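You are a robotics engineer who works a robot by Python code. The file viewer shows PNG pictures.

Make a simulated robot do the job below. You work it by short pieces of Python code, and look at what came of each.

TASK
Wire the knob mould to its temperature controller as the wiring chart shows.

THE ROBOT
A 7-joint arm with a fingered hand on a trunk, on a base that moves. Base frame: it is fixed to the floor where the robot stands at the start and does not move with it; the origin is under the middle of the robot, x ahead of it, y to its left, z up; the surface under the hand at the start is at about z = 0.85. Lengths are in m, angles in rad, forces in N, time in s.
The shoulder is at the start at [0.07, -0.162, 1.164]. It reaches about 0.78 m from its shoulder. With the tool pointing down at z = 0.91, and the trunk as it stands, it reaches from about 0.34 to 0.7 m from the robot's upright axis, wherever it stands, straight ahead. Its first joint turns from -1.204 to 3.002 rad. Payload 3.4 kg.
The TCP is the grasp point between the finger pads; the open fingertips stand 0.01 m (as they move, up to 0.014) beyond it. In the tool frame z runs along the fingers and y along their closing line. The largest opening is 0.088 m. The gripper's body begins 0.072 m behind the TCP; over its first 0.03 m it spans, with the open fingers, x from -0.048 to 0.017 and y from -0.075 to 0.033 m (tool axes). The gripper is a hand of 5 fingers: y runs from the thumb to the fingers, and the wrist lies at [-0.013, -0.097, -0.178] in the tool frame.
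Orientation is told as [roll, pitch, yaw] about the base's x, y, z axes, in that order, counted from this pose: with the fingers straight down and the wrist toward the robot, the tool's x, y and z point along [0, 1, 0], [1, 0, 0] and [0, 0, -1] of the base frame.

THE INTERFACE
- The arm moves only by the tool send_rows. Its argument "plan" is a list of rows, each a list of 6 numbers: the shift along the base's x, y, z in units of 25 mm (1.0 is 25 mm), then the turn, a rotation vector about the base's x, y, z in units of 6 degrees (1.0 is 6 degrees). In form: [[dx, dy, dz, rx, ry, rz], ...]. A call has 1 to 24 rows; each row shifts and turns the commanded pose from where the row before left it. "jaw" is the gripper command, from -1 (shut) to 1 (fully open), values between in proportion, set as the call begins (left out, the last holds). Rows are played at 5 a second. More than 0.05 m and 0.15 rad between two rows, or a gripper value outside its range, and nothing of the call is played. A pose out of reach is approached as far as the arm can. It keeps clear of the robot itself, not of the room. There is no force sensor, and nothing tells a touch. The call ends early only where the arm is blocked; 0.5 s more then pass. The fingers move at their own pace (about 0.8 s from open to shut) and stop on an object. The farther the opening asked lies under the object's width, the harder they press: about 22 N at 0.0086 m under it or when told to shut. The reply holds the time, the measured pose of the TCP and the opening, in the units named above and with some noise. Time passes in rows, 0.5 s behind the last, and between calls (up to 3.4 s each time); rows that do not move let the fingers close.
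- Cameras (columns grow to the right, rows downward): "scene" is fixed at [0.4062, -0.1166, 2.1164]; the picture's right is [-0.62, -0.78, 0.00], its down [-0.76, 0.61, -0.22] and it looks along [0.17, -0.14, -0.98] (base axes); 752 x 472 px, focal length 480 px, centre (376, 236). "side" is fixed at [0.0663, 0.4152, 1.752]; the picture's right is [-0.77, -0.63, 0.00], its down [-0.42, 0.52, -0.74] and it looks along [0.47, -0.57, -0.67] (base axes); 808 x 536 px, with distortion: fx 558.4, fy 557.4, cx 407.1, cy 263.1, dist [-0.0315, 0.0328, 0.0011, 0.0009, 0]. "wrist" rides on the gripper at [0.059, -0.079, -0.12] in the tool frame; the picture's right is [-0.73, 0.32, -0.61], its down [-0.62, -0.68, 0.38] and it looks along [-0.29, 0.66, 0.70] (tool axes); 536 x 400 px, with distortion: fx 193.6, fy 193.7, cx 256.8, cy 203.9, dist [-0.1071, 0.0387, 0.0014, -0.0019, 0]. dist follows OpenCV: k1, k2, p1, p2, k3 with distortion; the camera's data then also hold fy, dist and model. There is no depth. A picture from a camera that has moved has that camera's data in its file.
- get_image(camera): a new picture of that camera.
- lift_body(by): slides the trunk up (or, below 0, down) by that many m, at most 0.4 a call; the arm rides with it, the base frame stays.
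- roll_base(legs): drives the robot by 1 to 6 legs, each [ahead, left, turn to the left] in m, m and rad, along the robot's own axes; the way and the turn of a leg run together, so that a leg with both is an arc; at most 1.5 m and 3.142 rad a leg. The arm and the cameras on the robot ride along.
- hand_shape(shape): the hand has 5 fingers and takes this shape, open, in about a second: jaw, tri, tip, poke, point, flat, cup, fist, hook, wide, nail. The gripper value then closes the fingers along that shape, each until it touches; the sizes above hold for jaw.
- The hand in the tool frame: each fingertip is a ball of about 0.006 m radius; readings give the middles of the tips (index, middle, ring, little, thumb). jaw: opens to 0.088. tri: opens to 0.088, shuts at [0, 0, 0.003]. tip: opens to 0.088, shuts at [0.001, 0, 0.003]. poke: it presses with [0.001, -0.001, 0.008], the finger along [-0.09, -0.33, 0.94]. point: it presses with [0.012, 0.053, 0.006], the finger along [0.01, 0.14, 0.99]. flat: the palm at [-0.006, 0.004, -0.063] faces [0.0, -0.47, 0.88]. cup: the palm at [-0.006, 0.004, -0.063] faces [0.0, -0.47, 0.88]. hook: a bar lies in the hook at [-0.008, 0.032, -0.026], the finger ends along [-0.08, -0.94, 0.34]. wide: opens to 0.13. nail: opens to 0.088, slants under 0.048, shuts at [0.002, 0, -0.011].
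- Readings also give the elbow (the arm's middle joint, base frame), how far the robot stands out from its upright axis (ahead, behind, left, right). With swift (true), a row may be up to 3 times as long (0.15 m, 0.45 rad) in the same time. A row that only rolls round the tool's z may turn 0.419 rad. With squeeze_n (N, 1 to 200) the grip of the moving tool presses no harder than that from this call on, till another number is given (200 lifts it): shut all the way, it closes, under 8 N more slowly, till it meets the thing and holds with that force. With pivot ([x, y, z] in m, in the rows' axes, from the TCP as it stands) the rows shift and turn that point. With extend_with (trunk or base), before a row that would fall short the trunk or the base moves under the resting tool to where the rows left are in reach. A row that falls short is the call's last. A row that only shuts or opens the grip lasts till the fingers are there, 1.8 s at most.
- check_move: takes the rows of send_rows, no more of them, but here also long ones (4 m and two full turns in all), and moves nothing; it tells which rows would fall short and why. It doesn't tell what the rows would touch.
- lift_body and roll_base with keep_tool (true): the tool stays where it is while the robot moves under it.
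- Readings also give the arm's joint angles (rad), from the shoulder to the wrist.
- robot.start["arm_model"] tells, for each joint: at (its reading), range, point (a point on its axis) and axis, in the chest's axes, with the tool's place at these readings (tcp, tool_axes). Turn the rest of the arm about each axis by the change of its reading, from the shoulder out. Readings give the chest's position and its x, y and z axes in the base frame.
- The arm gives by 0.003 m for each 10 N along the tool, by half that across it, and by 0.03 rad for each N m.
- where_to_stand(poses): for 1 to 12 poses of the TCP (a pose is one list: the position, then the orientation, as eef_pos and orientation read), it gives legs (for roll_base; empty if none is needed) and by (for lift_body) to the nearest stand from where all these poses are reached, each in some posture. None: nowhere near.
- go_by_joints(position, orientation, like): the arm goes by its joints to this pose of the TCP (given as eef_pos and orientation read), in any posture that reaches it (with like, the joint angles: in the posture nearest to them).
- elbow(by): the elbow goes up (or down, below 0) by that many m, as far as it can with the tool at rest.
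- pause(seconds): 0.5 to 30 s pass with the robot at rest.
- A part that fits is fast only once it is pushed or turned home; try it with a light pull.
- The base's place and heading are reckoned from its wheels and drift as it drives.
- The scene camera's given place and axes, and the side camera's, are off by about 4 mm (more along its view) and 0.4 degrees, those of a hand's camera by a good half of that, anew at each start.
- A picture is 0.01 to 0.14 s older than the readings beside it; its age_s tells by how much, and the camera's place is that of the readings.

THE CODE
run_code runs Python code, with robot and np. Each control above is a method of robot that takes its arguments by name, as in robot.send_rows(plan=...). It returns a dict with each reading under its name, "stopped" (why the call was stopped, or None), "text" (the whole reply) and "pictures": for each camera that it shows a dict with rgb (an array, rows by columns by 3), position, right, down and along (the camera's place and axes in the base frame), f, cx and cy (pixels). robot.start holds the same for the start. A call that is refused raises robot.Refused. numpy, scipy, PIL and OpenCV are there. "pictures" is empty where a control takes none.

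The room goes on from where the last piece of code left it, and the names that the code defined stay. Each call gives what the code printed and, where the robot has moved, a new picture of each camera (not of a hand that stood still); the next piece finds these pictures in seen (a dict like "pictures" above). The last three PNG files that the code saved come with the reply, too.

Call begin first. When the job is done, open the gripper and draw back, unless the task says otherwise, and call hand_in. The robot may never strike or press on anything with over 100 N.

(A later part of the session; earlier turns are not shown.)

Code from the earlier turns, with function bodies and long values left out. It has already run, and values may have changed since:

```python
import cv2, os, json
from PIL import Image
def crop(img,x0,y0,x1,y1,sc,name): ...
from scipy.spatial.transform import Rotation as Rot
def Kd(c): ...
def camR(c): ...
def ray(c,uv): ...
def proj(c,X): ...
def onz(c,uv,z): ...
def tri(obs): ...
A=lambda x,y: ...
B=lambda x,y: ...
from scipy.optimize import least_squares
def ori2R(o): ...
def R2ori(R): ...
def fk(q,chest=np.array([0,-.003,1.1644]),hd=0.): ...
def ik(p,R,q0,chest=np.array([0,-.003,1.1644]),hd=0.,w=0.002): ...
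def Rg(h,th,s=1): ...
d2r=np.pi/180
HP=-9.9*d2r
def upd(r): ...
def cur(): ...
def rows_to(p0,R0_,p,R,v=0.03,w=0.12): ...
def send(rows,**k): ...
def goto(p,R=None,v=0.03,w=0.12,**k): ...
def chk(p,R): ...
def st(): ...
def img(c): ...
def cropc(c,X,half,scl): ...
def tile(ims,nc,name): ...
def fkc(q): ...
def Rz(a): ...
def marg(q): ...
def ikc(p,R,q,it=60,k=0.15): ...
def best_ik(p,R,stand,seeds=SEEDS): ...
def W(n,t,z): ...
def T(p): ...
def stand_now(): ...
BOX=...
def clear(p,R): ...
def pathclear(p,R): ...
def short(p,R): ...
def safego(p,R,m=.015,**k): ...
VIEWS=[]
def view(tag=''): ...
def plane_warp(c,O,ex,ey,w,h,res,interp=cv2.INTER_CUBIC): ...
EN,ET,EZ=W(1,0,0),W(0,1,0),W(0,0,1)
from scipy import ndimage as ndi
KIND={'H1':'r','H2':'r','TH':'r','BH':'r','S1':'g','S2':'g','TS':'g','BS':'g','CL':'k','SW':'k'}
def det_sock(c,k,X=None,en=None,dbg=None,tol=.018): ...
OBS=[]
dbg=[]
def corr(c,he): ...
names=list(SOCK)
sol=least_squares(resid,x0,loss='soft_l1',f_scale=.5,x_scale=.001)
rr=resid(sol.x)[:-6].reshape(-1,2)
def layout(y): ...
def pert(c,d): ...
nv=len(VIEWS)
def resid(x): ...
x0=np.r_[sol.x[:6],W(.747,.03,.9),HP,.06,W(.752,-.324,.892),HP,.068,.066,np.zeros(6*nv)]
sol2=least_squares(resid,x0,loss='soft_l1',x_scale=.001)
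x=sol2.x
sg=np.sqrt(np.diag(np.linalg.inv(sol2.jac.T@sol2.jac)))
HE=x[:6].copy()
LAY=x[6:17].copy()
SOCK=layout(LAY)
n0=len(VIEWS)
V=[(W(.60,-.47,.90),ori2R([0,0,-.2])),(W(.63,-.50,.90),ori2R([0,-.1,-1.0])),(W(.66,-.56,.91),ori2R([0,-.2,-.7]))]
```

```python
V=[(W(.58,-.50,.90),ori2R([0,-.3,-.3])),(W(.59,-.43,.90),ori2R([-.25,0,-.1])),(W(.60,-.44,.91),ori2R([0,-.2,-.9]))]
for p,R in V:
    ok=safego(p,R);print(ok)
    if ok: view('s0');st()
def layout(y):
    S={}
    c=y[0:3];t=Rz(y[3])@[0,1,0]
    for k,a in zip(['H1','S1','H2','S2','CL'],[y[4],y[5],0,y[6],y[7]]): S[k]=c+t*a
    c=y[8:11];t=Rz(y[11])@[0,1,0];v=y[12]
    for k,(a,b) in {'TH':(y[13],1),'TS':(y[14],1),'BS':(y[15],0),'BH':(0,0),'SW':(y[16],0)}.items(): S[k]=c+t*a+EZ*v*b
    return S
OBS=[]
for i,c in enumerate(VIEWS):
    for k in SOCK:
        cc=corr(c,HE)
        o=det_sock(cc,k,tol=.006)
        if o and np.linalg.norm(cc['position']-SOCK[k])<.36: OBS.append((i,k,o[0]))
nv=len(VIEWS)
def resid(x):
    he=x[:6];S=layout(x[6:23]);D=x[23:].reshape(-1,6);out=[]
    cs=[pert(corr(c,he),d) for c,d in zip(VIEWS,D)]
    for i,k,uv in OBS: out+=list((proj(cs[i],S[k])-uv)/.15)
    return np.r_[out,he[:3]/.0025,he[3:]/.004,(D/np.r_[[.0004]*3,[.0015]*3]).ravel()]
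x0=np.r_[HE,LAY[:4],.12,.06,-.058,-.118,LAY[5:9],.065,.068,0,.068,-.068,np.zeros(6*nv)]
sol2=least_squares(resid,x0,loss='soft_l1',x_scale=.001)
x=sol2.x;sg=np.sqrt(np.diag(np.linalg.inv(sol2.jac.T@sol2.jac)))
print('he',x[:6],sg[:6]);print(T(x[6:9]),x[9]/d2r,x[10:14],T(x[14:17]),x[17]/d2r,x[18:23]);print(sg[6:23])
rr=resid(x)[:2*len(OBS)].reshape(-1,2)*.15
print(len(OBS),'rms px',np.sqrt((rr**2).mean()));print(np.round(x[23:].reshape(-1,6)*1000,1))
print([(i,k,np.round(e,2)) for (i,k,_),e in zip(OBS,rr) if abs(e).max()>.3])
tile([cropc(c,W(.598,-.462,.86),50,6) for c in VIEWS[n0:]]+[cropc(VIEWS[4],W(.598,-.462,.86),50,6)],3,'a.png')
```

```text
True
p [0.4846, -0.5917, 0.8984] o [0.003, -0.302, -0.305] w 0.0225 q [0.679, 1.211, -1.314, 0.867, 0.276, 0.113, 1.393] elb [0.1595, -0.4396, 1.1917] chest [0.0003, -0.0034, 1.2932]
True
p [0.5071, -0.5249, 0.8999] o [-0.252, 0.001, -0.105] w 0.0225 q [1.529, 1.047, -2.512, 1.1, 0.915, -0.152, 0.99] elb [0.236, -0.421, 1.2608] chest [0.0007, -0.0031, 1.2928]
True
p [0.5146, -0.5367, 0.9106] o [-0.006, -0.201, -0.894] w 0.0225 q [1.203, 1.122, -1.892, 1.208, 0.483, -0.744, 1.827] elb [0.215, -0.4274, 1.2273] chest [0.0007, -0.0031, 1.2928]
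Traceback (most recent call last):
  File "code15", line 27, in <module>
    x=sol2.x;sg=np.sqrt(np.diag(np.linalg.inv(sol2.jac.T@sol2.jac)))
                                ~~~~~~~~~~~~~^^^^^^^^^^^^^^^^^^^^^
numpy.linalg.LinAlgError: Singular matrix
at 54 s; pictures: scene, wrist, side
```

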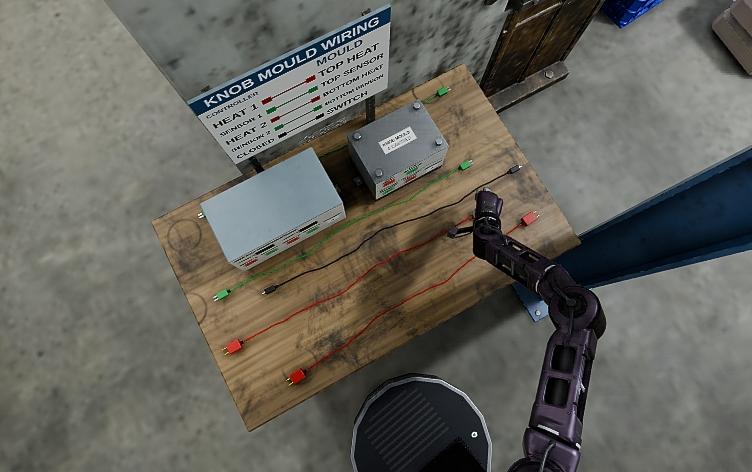

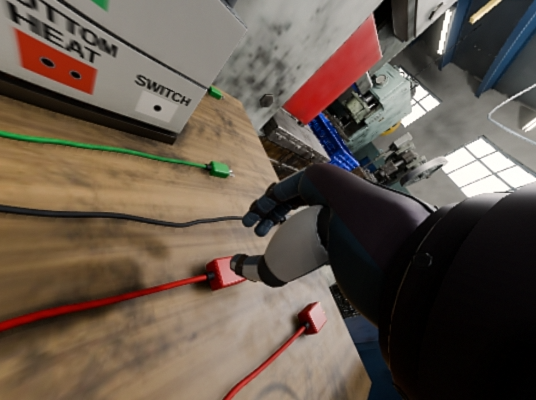

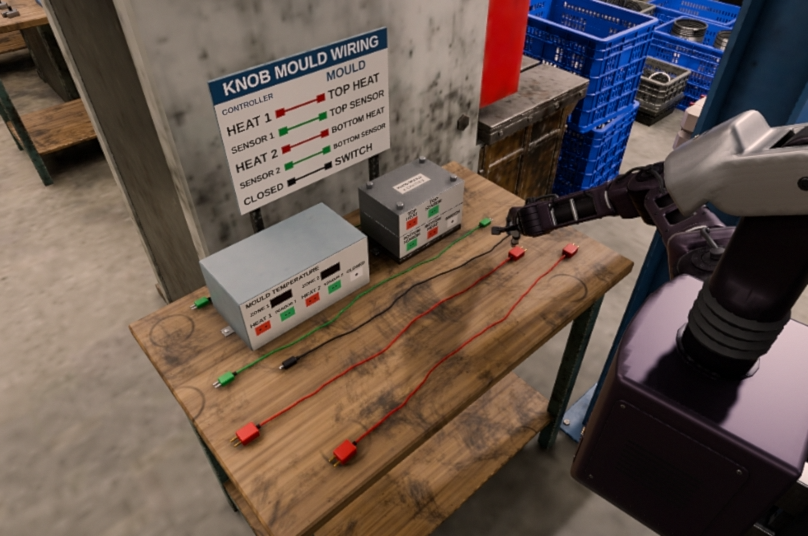

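```python
import inspect
def det_sock(c,k,X=None,en=None,dbg=None,tol=.008,amin=720,amax=930):
    X=SOCK[k] if X is None else X
    et=ET if en is None else np.cross(EZ,en)
    res=.0004;w,h=.064,.052
    im=plane_warp(c,X,-et,-EZ,w,h,res).astype(float);H_,W_=im.shape[:2]
    valid=im.sum(2)>3
    r,g,b=im[...,0],im[...,1],im[...,2]
    if KIND[k]=='k':
        lum=ndi.gaussian_filter(im.mean(2),1);bg=ndi.median_filter(lum,31)
        f=np.clip((bg-lum)/np.maximum(bg,20),0,1);lab,n=ndi.label(f>.3);best=None
        for i in range(1,n+1):
            m=lab==i;a=m.sum()*res*res*1e6
            if not 15<a<75: continue
            ring=ndi.binary_dilation(m,iterations=12)&~ndi.binary_dilation(m,iterations=5)
            if lum[ring].min()<.78*np.median(lum[ring]) or np.median(lum[ring])<70: continue
            m2=ndi.binary_dilation(m,iterations=3);cy,cx=ndi.center_of_mass(f*m2)
            d=np.hypot(cx-W_/2,cy-H_/2)*res
            if d<tol and(best is None or d<best[0]): best=(d,cx,cy,a)
        if best is None: return None
        _,cx,cy,a=best
    else:
        f=(r-(g+b)/2) if KIND[k]=='r' else (g-(r+b)/2)
        f=ndi.gaussian_filter(f,1)
        lab,n=ndi.label(f>20)
        if n==0: return None
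        i=max(range(1,n+1),key=lambda i:(lab==i).sum());lv=np.median(f[lab==i])
        lab,n=ndi.label(f>lv*.5+(3 if KIND[k]=='r' else 0));i=max(range(1,n+1),key=lambda i:(lab==i).sum())
        m=ndi.binary_fill_holes(lab==i);a=m.sum()*res*res*1e6
        if not amin<a<amax: return None
        md=ndi.binary_dilation(m,iterations=3)
        if (~valid[md&~m]).any() or md[0].any() or md[-1].any() or md[:,0].any() or md[:,-1].any(): return None
        if np.percentile(im.mean(2)[ndi.binary_dilation(m,iterations=6)&~md],4)<45: return None
        cy,cx=ndi.center_of_mass(m)
    Y=X-et*((cx+.5)*res-w/2)-EZ*((cy+.5)*res-h/2)
    if dbg is not None:
        im=im.astype(np.uint8).copy();cv2.circle(im,(int(round(cx)),int(round(cy))),2,(255,255,0),-1);dbg.append(Image.fromarray(im))
    return proj(c,Y),a
OBS=[];ar=[];dbg=[]
for i,c in enumerate(VIEWS):
    for k in SOCK:
        cc=corr(c,HE)
        o=det_sock(cc,k,tol=.006,dbg=dbg)
        if o and np.linalg.norm(cc['position']-SOCK[k])<.36: OBS.append((i,k,o[0]));ar.append(int(o[1]))
print(ar)
x0=np.r_[HE,LAY[:4],.12,.06,-.058,-.118,LAY[5:9],.065,.068,0,.068,-.068,np.zeros(6*nv)]
sol2=least_squares(resid,x0,loss='soft_l1',x_scale=.001)
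x=sol2.x;sg=np.sqrt(np.diag(np.linalg.pinv(sol2.jac.T@sol2.jac)))
print('he',x[:6],sg[:6]);print(T(x[6:9]),x[9]/d2r,x[10:14],T(x[14:17]),x[17]/d2r,x[18:23]);print(sg[6:23])
rr=resid(x)[:2*len(OBS)].reshape(-1,2)*.15
print(len(OBS),'rms px',np.sqrt((rr**2).mean()));print(np.round(x[23:].reshape(-1,6)*1000,1))
print([(i,k,np.round(e,2)) for (i,k,_),e in zip(OBS,rr) if abs(e).max()>.3])
tile([cropc(c,W(.598,-.462,.86),50,6) for c in VIEWS[n0:]]+[cropc(VIEWS[4],W(.598,-.462,.86),50,6)],3,'a.png')
```

```text
[799, 43, 809, 823, 814, 43, 824, 817, 819, 861, 820, 850, 45, 837, 864, 46, 826, 830, 856, 42, 860, 857, 874, 807, 808, 44, 810, 806, 825, 856, 825, 44, 815, 831, 816, 44, 45, 825, 836, 858, 45, 865, 46, 808, 854, 44, 834, 43]
he [ 0.0012 -0.0007 -0.0004 -0.002   0.0021 -0.0006] [0.0006 0.0005 0.0008 0.0014 0.0018 0.0012]
[0.7474 0.0285 0.9009] -9.411861297351207 [ 0.1199  0.0618 -0.0579 -0.1176] [ 0.7511 -0.3232  0.894 ] -9.46816369449704 [ 0.065   0.0679  0.0001  0.068  -0.0677]
[0.0008 0.0005 0.0008 0.0025 0.0004 0.0002 0.0002 0.0003 0.0005 0.0005 0.0009 0.0022 0.0002 0.0002 0.0001 0.0002 0.0002]
48 rms px 0.053264984190302726
[[-0.   0.   0.   0.   0.  -0. ]
 [-0.5 -0.  -0.1 -0.1  1.2  0.3]
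 [-0.1  0.1  0.1  0.7 -0.2  0.2]
 [-0.2 -0.2  0.9 -0.6 -0.4 -1.6]
 [ 0.1  0.3 -0.4 -0.   0.3  0.9]
 [ 0.1 -0.1 -0.2  1.1 -0.2  0.5]
 [-0.1 -0.9  0.  -0.2  0.7 -0.4]
 [ 0.2  0.1 -0.1  0.9 -0.1  0. ]
 [ 0.  -0.  -0.1 -0.4  0.3  0.5]
 [-0.   0.4  0.2  1.1 -0.7  0.5]
 [ 0.4 -0.1 -0.  -0.2 -0.4  0. ]
 [ 0.1 -0.4 -0.2 -1.   0.4 -1. ]
 [-0.1  0.6 -0.1  1.   0.3  1.6]
 [ 0.1 -0.1  0.3 -0.2 -1.1 -0.3]
 [-0.  -0.1 -0.1 -0.1  0.5 -0.5]
 [-0.1  0.1  0.4 -0.1 -1.1  0.3]
 [-0.1  0.2  0.1  0.1  0.   0.4]]
[]
at 54 s; pictures: a.png
```

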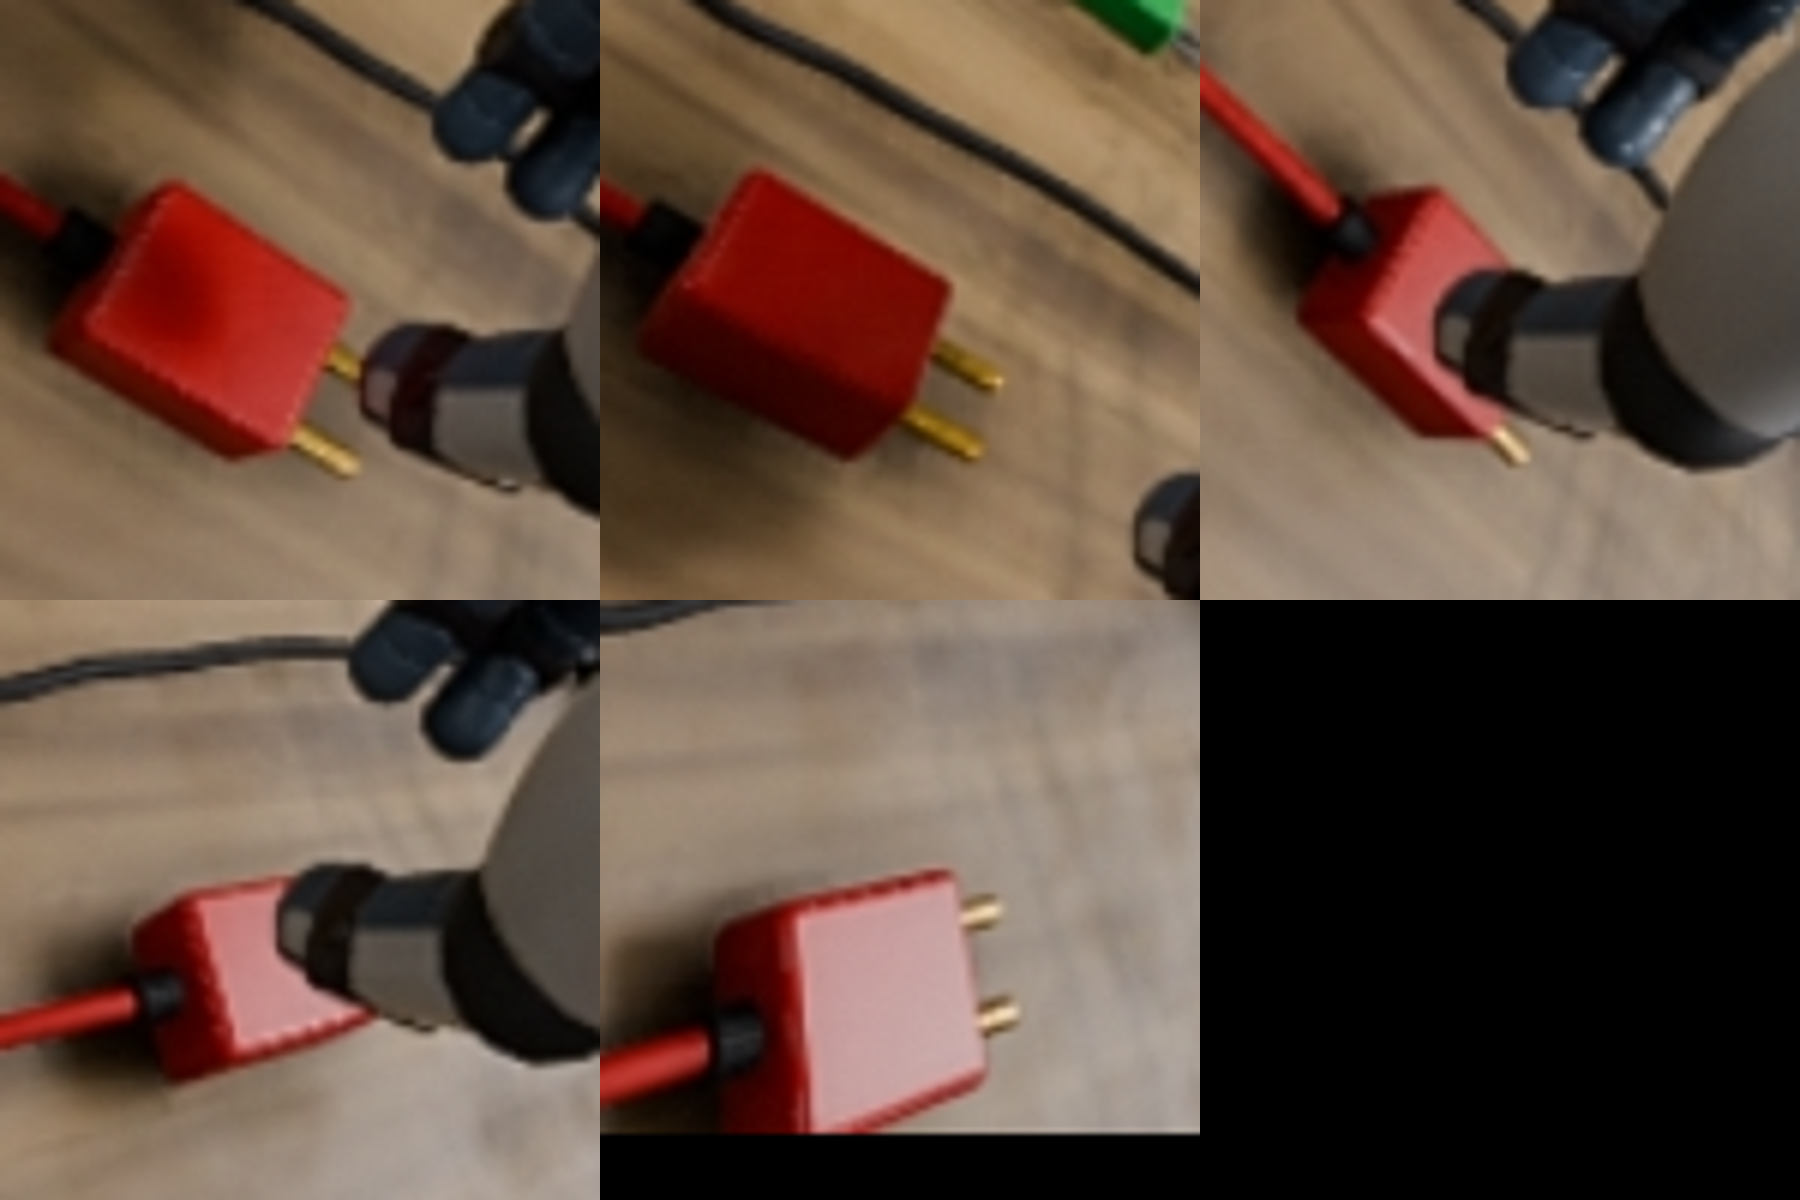

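```python
HE=x[:6].copy();LAY=x[6:23].copy();SOCK0=layout(LAY);SOCK=dict(SOCK0);HP0=-9.44*d2r
DV=x[23:].reshape(-1,6).copy()
CV=[pert(corr(c,HE),d) for c,d in zip(VIEWS,DV)]
def fproj(c,X):
    if '_R' not in c or c.get('_k')!=tuple(c['along']): c['_R']=camR(c);c['_k']=tuple(c['along'])
    Xc=(X-c['position'])@c['_R'];K,d=Kd(c)
    x=Xc[...,0]/Xc[...,2];y=Xc[...,1]/Xc[...,2];r2=x*x+y*y;k=1+d[0]*r2+d[1]*r2*r2
    return np.stack([K[0,0]*(x*k+2*d[2]*x*y+d[3]*(r2+2*x*x))+K[0,2],K[1,1]*(y*k+d[2]*(r2+2*y*y)+2*d[3]*x*y)+K[1,2]],-1)
# dims: L,W,H,r, pin length, pin half spacing, pin radius(lateral), pin radius (vertical)
DIM={'r':np.array([.036,.028,.018,.0015,.015,.0065,.002,.002]),'g':np.array([.028,.018,.012,.0015,.011,.004,.0015,.0006]),'k':np.array([.028,.014,.014,.002,.011,0,.0025,.0025])}
def model_pts(dim,co,ns=10):
    # co: camera position in plug frame. returns points, outward normals, type (0 body,1 pin side,2 pin tip)
    L,Wd,Ht,r,pl,ps,pr,pv=dim;cen=np.array([-L/2,0,0]);h=np.array([L,Wd,Ht])/2-r;Pn=[];N=[];Ty=[]
    for a in range(3):
        b,c_=(a+1)%3,(a+2)%3
        for sb in(-1,1):
            for s_c in(-1,1):
                for u in np.linspace(-.9,.9,ns):
                    q=cen.copy();q[a]+=u*h[a];q[b]+=sb*h[b];q[c_]+=s_c*h[c_];v=q-co
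                    n=np.zeros(3);n[b]=v[c_];n[c_]=-v[b];n/=np.linalg.norm(n)
                    if n[b]*sb+n[c_]*s_c<0: n=-n
                    ok=n[b]*sb>0 and n[c_]*s_c>0
                    Pn.append(q+r*n);N.append(n);Ty.append(0 if ok else -1)
    for y in([-ps,ps] if ps>0 else [0]):
        for sg in(-1,1):
            for u in np.linspace(.15,.8,6):
                q=np.array([u*pl,y,0]);v=q-co;n=sg*np.array([0,v[2],-v[1]]);n/=np.linalg.norm(n)
                e=np.array([0,pr*pr*n[1],pv*pv*n[2]])/np.hypot(pr*n[1],pv*n[2])
                Pn.append(q+e);N.append(n);Ty.append(1)
        q=np.array([pl,y,0]);v=q-co;v/=np.linalg.norm(v);n=np.array([1.,0,0])-v*v[0];n/=np.linalg.norm(n)
        Pn.append(q);N.append(n);Ty.append(2)
    Pn=np.array(Pn);N=np.array(N);Ty=np.array(Ty)
    hh=np.array([L,Wd,Ht])/2+.0008
    d=Pn-co;t1=(cen-hh-co)/d;t2=(cen+hh-co)/d;tn=np.minimum(t1,t2).max(1);tf=np.maximum(t1,t2).min(1)
    Ty[(Ty>0)&(tn<tf)&(tn<1)]=-1
    return Pn,N,Ty
def feat(rgb,kind):
    a=rgb.astype(np.float32);r,g,b=a[...,0],a[...,1],a[...,2];s=r+g+b+40
    if kind=='r': return np.minimum((r-g)-(g-b),90)/1.
    if kind=='g': return np.minimum(g-np.maximum(r,b)*.8-.2*np.minimum(r,b),70)
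    return -(r+g+b)/3
def samp(F,uv): return ndi.map_coordinates(F,[uv[...,1],uv[...,0]],order=3 if False else 1,mode='nearest')
def edges(c,kind,dim,p,R,rng_=3.,mask=None,pins=True):
    co=R.T@(c['position']-p);Pn,N,Ty=model_pts(dim,co)
    uv=fproj(c,p+Pn@R.T);n=fproj(c,p+(Pn+.0005*N)@R.T)-uv;n/=np.linalg.norm(n,axis=1)[:,None]
    key='F'+kind
    if key not in c:
        up=cv2.resize(c['rgb'],None,fx=3,fy=3,interpolation=cv2.INTER_CUBIC);c[key]=ndi.gaussian_filter(feat(up,kind),1.2);c['UP']=ndi.gaussian_filter(up.astype(np.float32),(1.2,1.2,0))
    ss=np.arange(-rng_-1,rng_+1.01,.1);out=[]
    for i in np.where(Ty>=0)[0]:
        if not(3<uv[i,0]<c['rgb'].shape[1]-4 and 3<uv[i,1]<c['rgb'].shape[0]-4): continue
        if mask is not None and mask[int(round(uv[i,1])),int(round(uv[i,0]))]: continue
        q=(uv[i]+ss[:,None]*n[i])*3+1
        if Ty[i]==0:
            f=samp(c[key],q);g=f[:-20]-f[20:];s=ss[10:-10];j=np.argmax(g*np.exp(-s**2/(2*(rng_*1.2)**2)))
            if g[j]<(22 if kind!='k' else 20) or j in(0,len(g)-1): continue
            hi,lo=f[j],f[j+20]
            if kind!='k' and(hi<25 or lo>hi*.55): continue
            if kind=='k' and hi<-75: continue
            a0=max(0,j-8);a1=min(len(g),j+9);w=np.maximum(g[a0:a1]-.6*g[j],0);out.append((i,uv[i]+n[i]*(w@s[a0:a1]/w.sum()),n[i],1.))
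        elif pins:
            f=np.stack([samp(c['UP'][...,k],q) for k in range(3)],1)
            rr=min(rng_,1.5);g=np.linalg.norm(f[:-10]-f[10:],axis=1);s=ss[5:-5];g=g*(abs(s)<=rr+.05);j=np.argmax(g*np.exp(-s**2/(2*rr**2)))
            if g[j]<18 or abs(s[j])>rr-.05: continue
            out.append((i,uv[i]+n[i]*s[j],n[i],.5 if Ty[i]==1 else 1.))
    return out
def eres(c,dim,p,R,E):
    if not E: return np.zeros(0)
    Pn,_,_=model_pts(dim,R.T@(c['position']-p));I=[e[0] for e in E]
    uv=fproj(c,p+Pn[I]@R.T)
    return ((uv-np.array([e[1] for e in E]))*np.array([e[2] for e in E])).sum(1)*np.array([e[3] for e in E])
def overlay(c,dim,p,R,E=None,half=45,scl=7,extra=None):
    u=fproj(c,p+R@[-dim[0]/3,0,0]);x0=int(u[0]-half);y0=int(u[1]-half)
    im=np.array(Image.fromarray(c['rgb']).crop((x0,y0,x0+2*half,y0+2*half)).resize((2*half*scl,)*2,Image.BICUBIC))
    f=lambda q:tuple(int(round(v)) for v in (np.array(q)-[x0,y0]+.5)*scl-.5)
    Pn,N,Ty=model_pts(dim,R.T@(c['position']-p))
    for q,t in zip(fproj(c,p+Pn@R.T),Ty):
        if t>=0: cv2.circle(im,f(q),2,(0,255,255),-1)
    for e in E or []: cv2.circle(im,f(e[1]),1,(255,255,0),-1)
    if extra is not None:
        for X in extra: cv2.drawMarker(im,f(fproj(c,np.array(X))),(255,0,255),cv2.MARKER_CROSS,10,1)
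    return Image.fromarray(im)
cs=CV[n0:]+[CV[4]]
def cp(k,x,y,half=50,scl=6):
    u=proj(VIEWS[n0:][k] if k<4 else VIEWS[4],W(.598,-.462,.86));return (int(u[0]-half)+(x+.5)/scl-.5,int(u[1]-half)+(y+.5)/scl-.5)
print('tipA',tri([(cs[0],cp(0,357,468)),(cs[1],cp(1,382,452)),(cs[2],cp(2,325,460)),(cs[4],cp(4,418,412))]))
print('tipB',tri([(cs[1],cp(1,402,382)),(cs[4],cp(4,400,308))]))
print('top rear near',tri([(cs[0],cp(0,85,322)),(cs[1],cp(1,72,295)),(cs[2],cp(2,166,322)),(cs[3],cp(3,238,455))]))
print('top rear far',tri([(cs[0],cp(0,172,180)),(cs[1],cp(1,156,168)),(cs[2],cp(2,238,187)),(cs[3],cp(3,198,293)),(cs[4],cp(4,198,305))]))
print('bot rear near',tri([(cs[0],cp(0,48,342)),(cs[1],cp(1,38,348)),(cs[2],cp(2,98,318)),(cs[3],cp(3,172,484))]))
print('top front far',tri([(cs[0],cp(0,350,298)),(cs[1],cp(1,352,286)),(cs[4],cp(4,352,272))]))
```

```text
tipA (array([ 0.49  , -0.5746,  0.8613]), [array([0.1, 0.3]), array([ 0.3, -0.6]), array([-0.3,  0.3]), array([-0.2, -0.1])])
tipB (array([ 0.503 , -0.5769,  0.8611]), [array([ 0.3, -0.1]), array([-0.2,  0.2])])
top rear near (array([ 0.4919, -0.5274,  0.8687]), [array([-0.4,  1.1]), array([ 2.5, -1.4]), array([-0.9, -0.3]), array([-0.6,  0.8])])
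top rear far (array([ 0.5156, -0.5314,  0.8696]), [array([ 0.6, -0. ]), array([ 1.3, -0.9]), array([0.4, 0.7]), array([-0.7,  0.6]), array([-1.5,  1. ])])
bot rear near (array([ 0.4927, -0.5274,  0.8527]), [array([-0.2,  0.6]), array([ 0.3, -0.4]), array([-0.5, -0.1]), array([ 0.2, -0.4])])
top front far (array([ 0.5112, -0.5632,  0.8674]), [array([0. , 0.3]), array([ 0.1, -0.3]), array([-0.2, -0.1])])
at 54 s; pictures: none, as the robot has not moved
```

```python
def fit_multi(cs,kind,dim,p,hd,free=(0,1,2,4),iters=(3,2,1.5,1.5),pz=None):
    dim=dim.copy();p=np.array(p,float);D=np.zeros((len(cs),3));free=list(free)
    for rg in iters:
        R=Rz(hd);Es=[edges(c,kind,dim,p+d,R,rg) for c,d in zip(cs,D)]
        def f(x):
            dm=dim.copy();dm[free]=x[4:4+len(free)];Dd=x[4+len(free):].reshape(-1,3);R=Rz(x[3])
            return np.concatenate([eres(c,dm,x[:3]+d,R,E)/.25 for c,d,E in zip(cs,Dd,Es)]+[Dd.ravel()/.0002,(dm[free]-dim[free])/.003]+([[(x[2]-dm[2]/2-pz)/.0003]] if pz else []))
        s=least_squares(f,np.r_[p,hd,dim[free],D.ravel()],loss='soft_l1',x_scale=.001)
        p=s.x[:3];hd=s.x[3];dim[free]=s.x[4:4+len(free)];D=s.x[4+len(free):].reshape(-1,3)
    print('p',p,'hd',hd/d2r,'dim',dim*1000,'bottom',p[2]-dim[2]/2,'rms',np.sqrt(np.mean(s.fun**2))*.25,[len(E) for E in Es])
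    return p,hd,dim,[overlay(c,dim,p+d,Rz(hd),E,half=40,scl=7) for c,d,E in zip(cs,D,Es)]
dim=np.array([.034,.026,.019,.0015,.014,.0065,.002,.002])
p,hd,dim,ims=fit_multi(cs,'r',dim,[.4987,-.562,.861],-99*d2r,free=(0,1,2,4,5))
tile(ims,3,'a.png')
```

```text
p [ 0.4992 -0.5617  0.8602] hd -99.26214938515344 dim [33.107  25.3089 17.6278  1.5    14.9903  6.0185  2.      2.    ] bottom 0.8513517517524727 rms 0.24787297920167634 [74, 80, 47, 42, 42]
at 54 s; pictures: a.png
```

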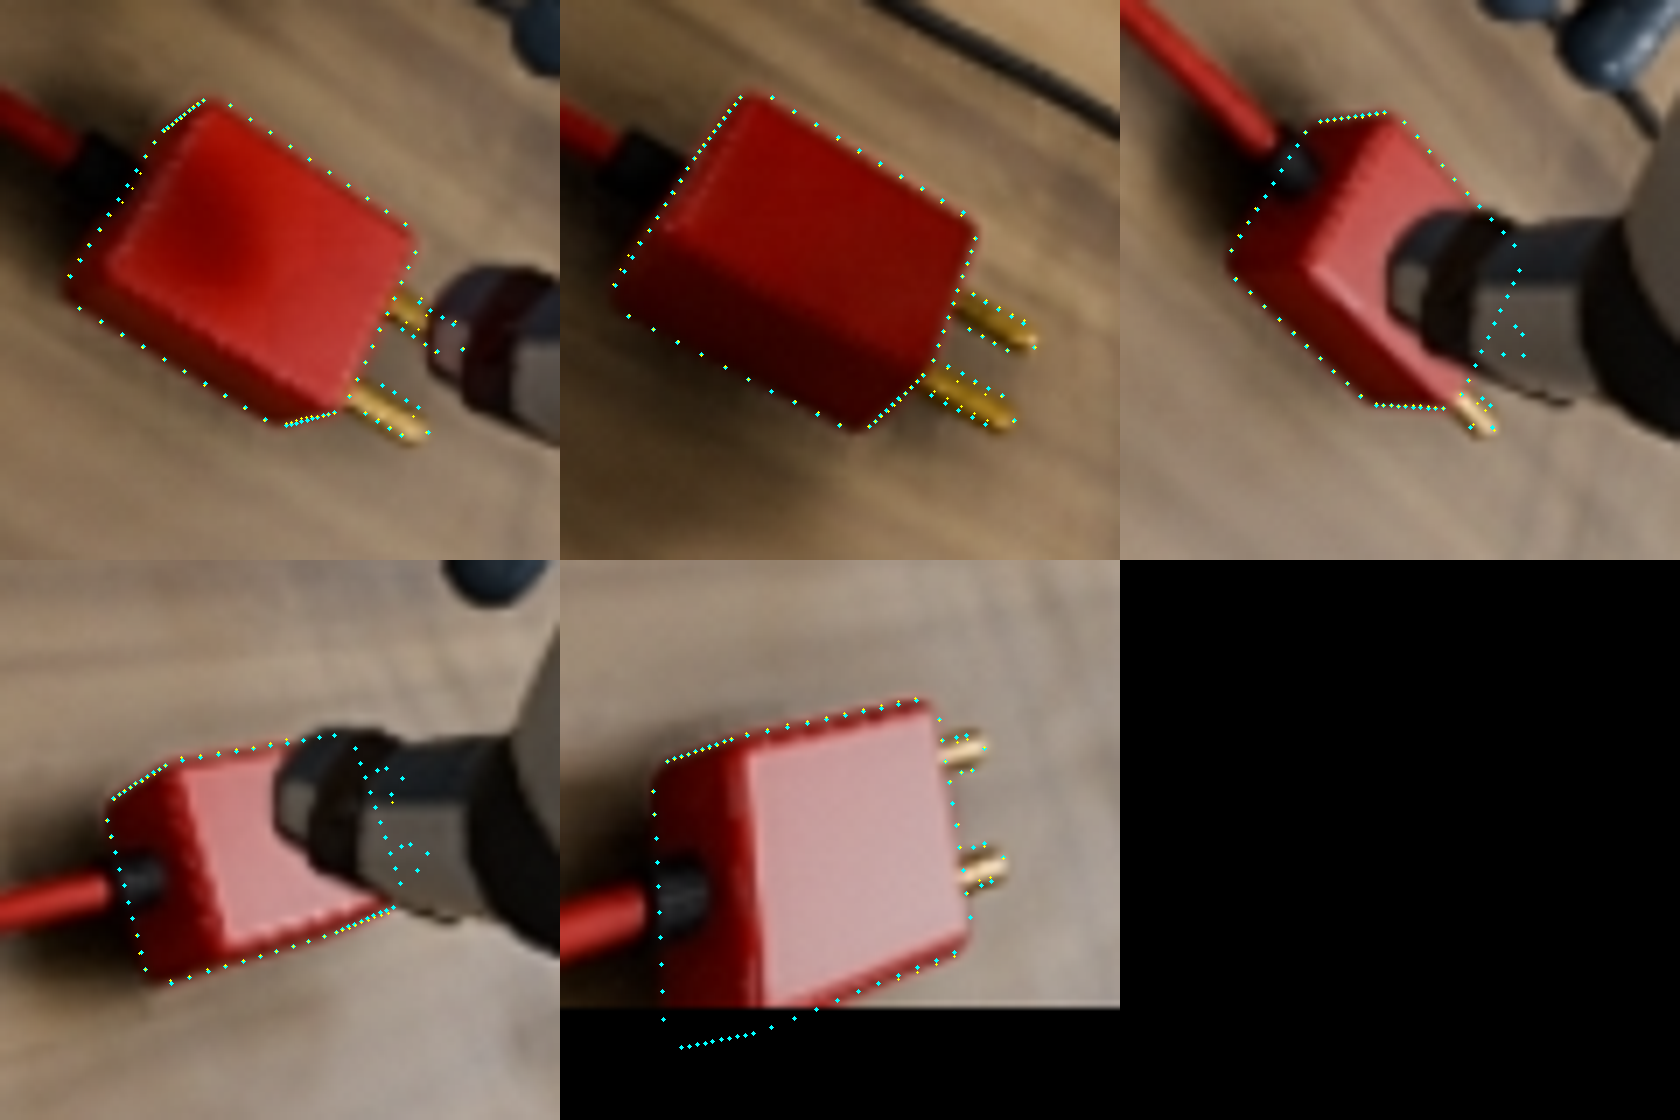

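```python
DIM['r']=np.array([.0333,.0254,.0176,.0015,.015,.0063,.002,.002])
p,R=cur()
print(safego(p+[0,0.03,.1],R));print(safego(np.array([.56,-.25,1.08]),ori2R([0,-.3,-.2])));st()
b=W(.08,.27,0)
r=upd(robot.roll_base(legs=[[float(b[0]),float(b[1]),0],[0,0,.44]]));print(r['text'])
```

```text
True
True
p [0.561, -0.2487, 1.0779] o [0.001, -0.3, -0.207] w 0.0225 q [1.566, 1.065, -1.812, 1.995, 0.487, -1.1, 1.508] elb [0.2444, -0.42, 1.2795] chest [0.0031, -0.0031, 1.2905]
t: 62.8
eef_pos: [0.737, 0.2657, 1.0791]
orientation: [0.002, -0.302, 0.234]
width: 0.0225
shape: tri
fingertips: [[0.0068, 0.0179, 0.0043], [-0.0076, 0.0179, 0.0035], [-0.0211, -0.006, -0.0466], [-0.0308, -0.0068, -0.0514], [-0.0009, -0.0184, 0.002]]
joint angles: [1.566, 1.066, -1.812, 1.995, 0.487, -1.1, 1.508]
elbow: [0.5203, -0.0223, 1.2839]
trunk travel left (down, up): [-0.775, 0.165]
robot x, y, heading: [0.1174, 0.2534, 0.441]
stands out: [0.601, 0.261, 0.261, 0.49]
chest position: [0.1251, 0.2503, 1.2886]
chest axes: [[0.9047, 0.4261, -0.0005], [-0.4261, 0.9047, 0.0022], [0.0014, -0.0018, 1.0]]
at 63 s; pictures: scene, wrist, side
```

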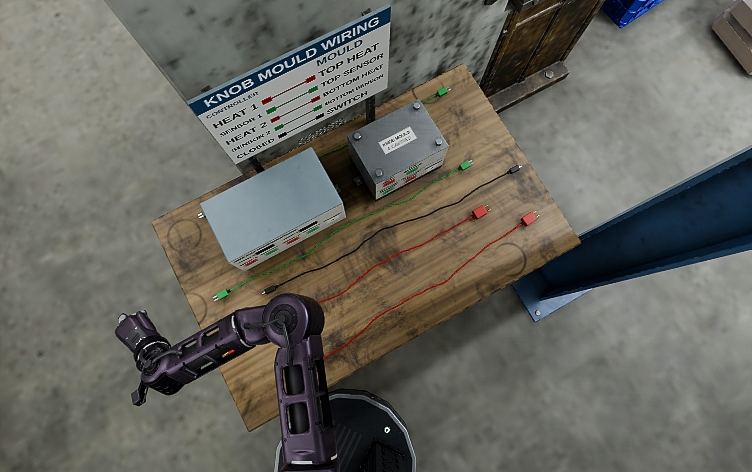

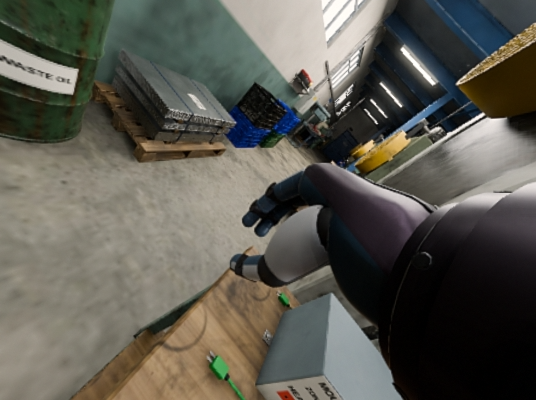

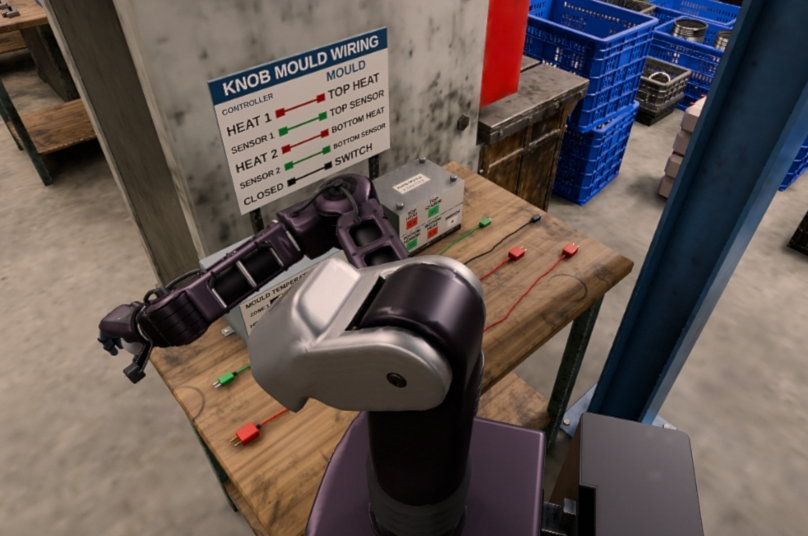

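```python
FR={'d':np.zeros(3),'a':0.}
def W(n,t,z): return Rz(FR['a']+HP)@np.array([n,t,z])+FR['d']
def T(p): return Rz(FR['a']+HP).T@(np.array(p)-FR['d'])
def setframe(d,a):
    global SOCK,EN,ET,HPC
    FR['d']=np.array(d,float);FR['a']=a;HPC=HP0+a
    SOCK={k:Rz(a)@X+FR['d'] for k,X in SOCK0.items()};EN=Rz(HPC)@[1,0,0];ET=Rz(HPC)@[0,1,0]
setframe([0,0,0],0)
BOX.update({'ctl':([.7465,-.135,0],[.92,.18,.992]),'mould':([.750,-.435,0],[.90,-.215,1.014]),'table':([.37,-.66,0],[1.02,.35,.851]),'chart':([.94,-.38,.8],[1.0,.06,1.34])})
def localise(vs,apply=True,keys=None):
    for tol in (.016,.005):
        O=[]
        for i,c in enumerate(vs):
            cc=corr(c,HE)
            for k in keys or SOCK:
                if np.linalg.norm(cc['position']-SOCK[k])>.36: continue
                o=det_sock(cc,k,tol=tol,amin=650 if tol>.01 else 740,amax=1050 if tol>.01 else 900)
                if o: O.append((i,k,o[0]))
        if not O: print('none');return
        cs=[corr(c,HE) for c in vs]
        def f(x):
            D=x[4:].reshape(-1,6);cc=[pert(c,d) for c,d in zip(cs,D)]
            return np.r_[np.concatenate([(fproj(cc[i],Rz(x[3])@SOCK0[k]+x[:3])-uv)/.12 for i,k,uv in O]),(D/np.r_[[.0004]*3,[.001]*3]).ravel(),x[2]/.003,(x[3]-FR['a'])/.02]
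        s=least_squares(f,np.r_[FR['d'],FR['a'],np.zeros(6*len(vs))],loss='soft_l1',x_scale=.001)
        old={k:v.copy() for k,v in SOCK.items()}
        if apply: setframe(s.x[:3],s.x[3])
    print('frame',s.x[:3],s.x[3]/d2r,'n',len(O),[(i,k) for i,k,_ in O],'rms',np.sqrt(np.mean(s.fun[:2*len(O)]**2))*.12);print(np.round(s.x[4:].reshape(-1,6)*1000,1))
n1=len(VIEWS)
V=[(W(.64,.15,1.0),ori2R([0,-.3,0])),(W(.66,.04,.94),ori2R([0,-.3,0])),(W(.67,-.07,.93),ori2R([0,-.3,-.4])),(W(.68,-.04,.92),Rg(HP,35*d2r)),(W(.68,.06,.92),Rg(HP,20*d2r))]
for p,R in V:
    ok=safego(p,R);print(ok)
    if ok: view('L');st()
localise(VIEWS[n1:])
tile([Image.fromarray(c['rgb']) for c in VIEWS[n1:]],3,'a.png')
```

```text
True
p [0.6557, 0.0378, 1.0012] o [0.001, -0.296, 0.003] w 0.0225 q [1.283, 1.691, -1.915, 2.199, 0.04, -0.867, 1.759] elb [0.3749, -0.1493, 1.2791] chest [0.1229, 0.2518, 1.2889]
True
p [0.6575, -0.0733, 0.939] o [-0.001, -0.3, -0.006] w 0.0225 q [1.283, 1.751, -2.145, 1.836, -0.435, -0.503, 2.197] elb [0.3533, -0.1579, 1.2779] chest [0.1248, 0.2507, 1.2852]
True
p [0.6478, -0.183, 0.9311] o [-0.004, -0.302, -0.393] w 0.0225 q [1.23, 1.747, -2.182, 1.649, -0.293, -0.593, 2.379] elb [0.3541, -0.1598, 1.2831] chest [0.1242, 0.2487, 1.2908]
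True
p [0.6632, -0.1579, 0.9174] o [0.608, 0.002, -1.748] w 0.0225 q [1.916, 1.642, -2.578, 1.775, 0.496, -1.283, 3.03] elb [0.3877, -0.1427, 1.2204] chest [0.1246, 0.2497, 1.2442]
True
p [0.6819, -0.057, 0.9219] o [0.353, -0.001, -1.745] w 0.0225 q [1.84, 1.299, -2.499, 1.747, 0.937, -1.403, 2.985] elb [0.474, -0.0838, 1.2486] chest [0.125, 0.2501, 1.2442]
frame [ 0.0004 -0.0035  0.    ] 0.2854242163496196 n 12 [(0, 'H1'), (1, 'H1'), (1, 'S1'), (1, 'CL'), (2, 'S1'), (2, 'H2'), (2, 'S2'), (3, 'H2'), (3, 'S2'), (3, 'CL'), (4, 'H1'), (4, 'S1')] rms 0.06236972101328185
[[-0.1  0.  -0.2  0.1  0.4 -0. ]
 [ 1.6  0.2  0.  -0.1 -0.3  1. ]
 [ 0.  -0.4 -0.1  0.   0.  -0.5]
 [-0.6 -0.   0.1 -0.1  0.3  0. ]
 [ 0.1  0.2  0.1  0.2 -0.1 -0.3]]
at 77 s; pictures: scene, wrist, side, a.png
```

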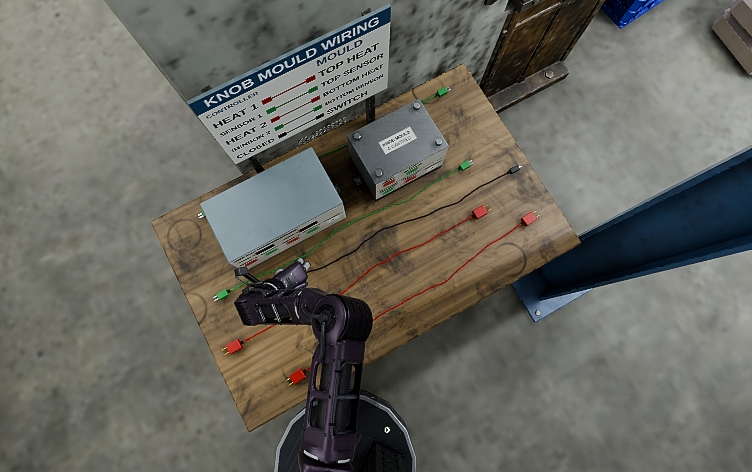

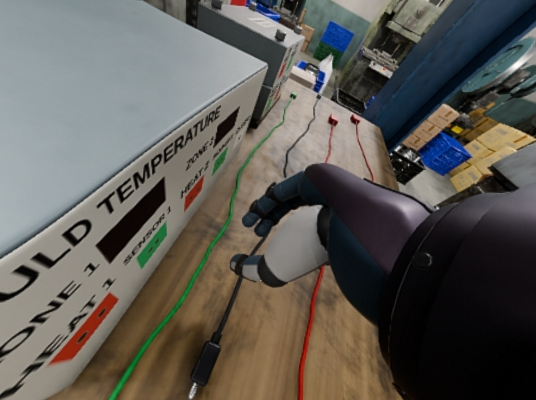

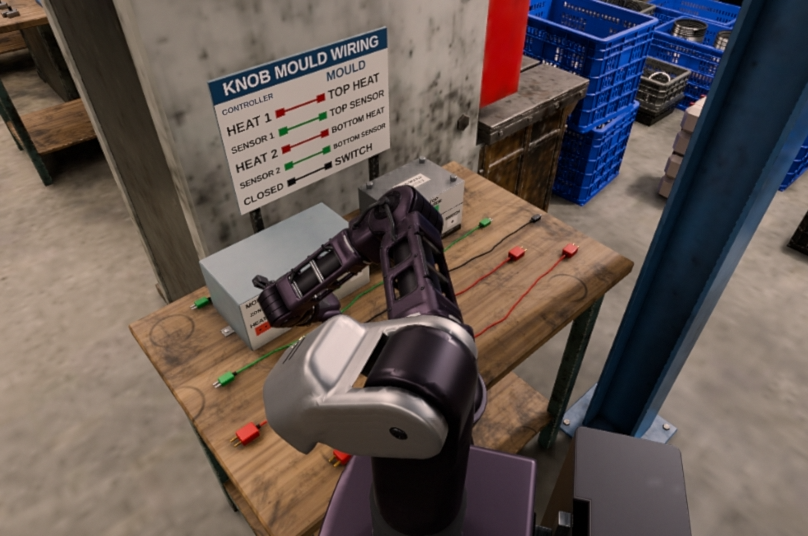

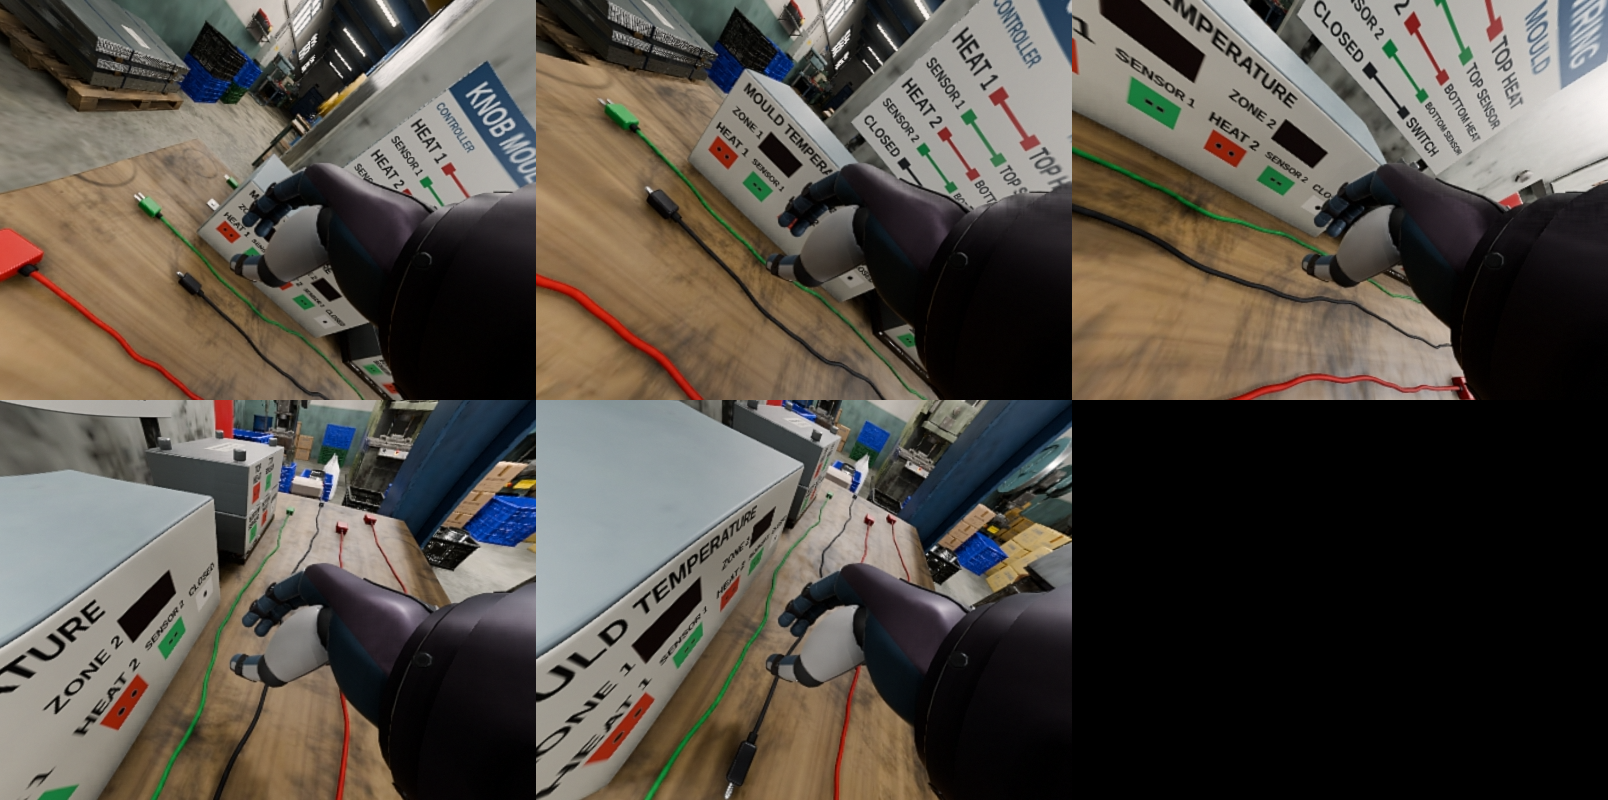

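```python
r=upd(robot.elbow(by=-.1));st()
n2=len(VIEWS)
V=[(W(.66,.11,.905),Rg(20*d2r,15*d2r)),(W(.67,.09,.90),Rg(80*d2r,15*d2r)),(W(.68,.14,.90),Rg(80*d2r,10*d2r)),(W(.69,.21,.90),Rg(100*d2r,10*d2r)),(W(.715,.25,.895),Rg(80*d2r,15*d2r)),(W(.70,.25,.90),Rg(40*d2r,20*d2r))]
for p,R in V:
    ok=safego(p,R);print(ok)
    if ok: view('L');st()
tile([cropc(corr(c,HE),W(.672,.137,.857),40,5) for c in VIEWS[n2:]]+[cropc(corr(c,HE),W(.72,.255,.857),40,5) for c in VIEWS[n2:]],4,'a.png')
```

```text
p [0.6818, -0.0571, 0.9219] o [0.353, -0.001, -1.745] w 0.0225 q [1.84, 1.3, -2.499, 1.747, 0.937, -1.403, 2.985] elb [0.474, -0.0838, 1.2486] chest [0.125, 0.2501, 1.2442]
True
p [0.6699, -0.005, 0.9049] o [0.261, 0.004, -1.218] w 0.0225 q [1.827, 1.339, -2.541, 1.927, 0.679, -1.264, 2.721] elb [0.464, -0.0959, 1.2456] chest [0.1245, 0.2515, 1.247]
True
p [0.6744, -0.0262, 0.9011] o [0.267, -0.005, -0.182] w 0.0225 q [1.703, 1.67, -2.382, 1.726, 0.62, -0.351, 1.513] elb [0.3783, -0.1484, 1.2331] chest [0.1235, 0.2508, 1.2568]
True
p [0.6941, 0.02, 0.8999] o [0.173, 0.004, -0.171] w 0.0225 q [1.696, 1.499, -2.386, 1.77, 0.527, -0.539, 1.693] elb [0.4269, -0.1214, 1.2421] chest [0.1237, 0.251, 1.2568]
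too close (np.float64(0.001), 6, 'ctl')
False
too close (np.float64(-0.0065), 6, 'ctl')
False
True
p [0.7318, 0.1259, 0.8999] o [0.345, 0.0, -0.874] w 0.0225 q [1.319, 1.089, -1.97, 1.745, 0.522, -1.192, 2.571] elb [0.5108, -0.033, 1.2153] chest [0.1242, 0.2513, 1.2671]
at 87 s; pictures: scene, wrist, side, a.png
```

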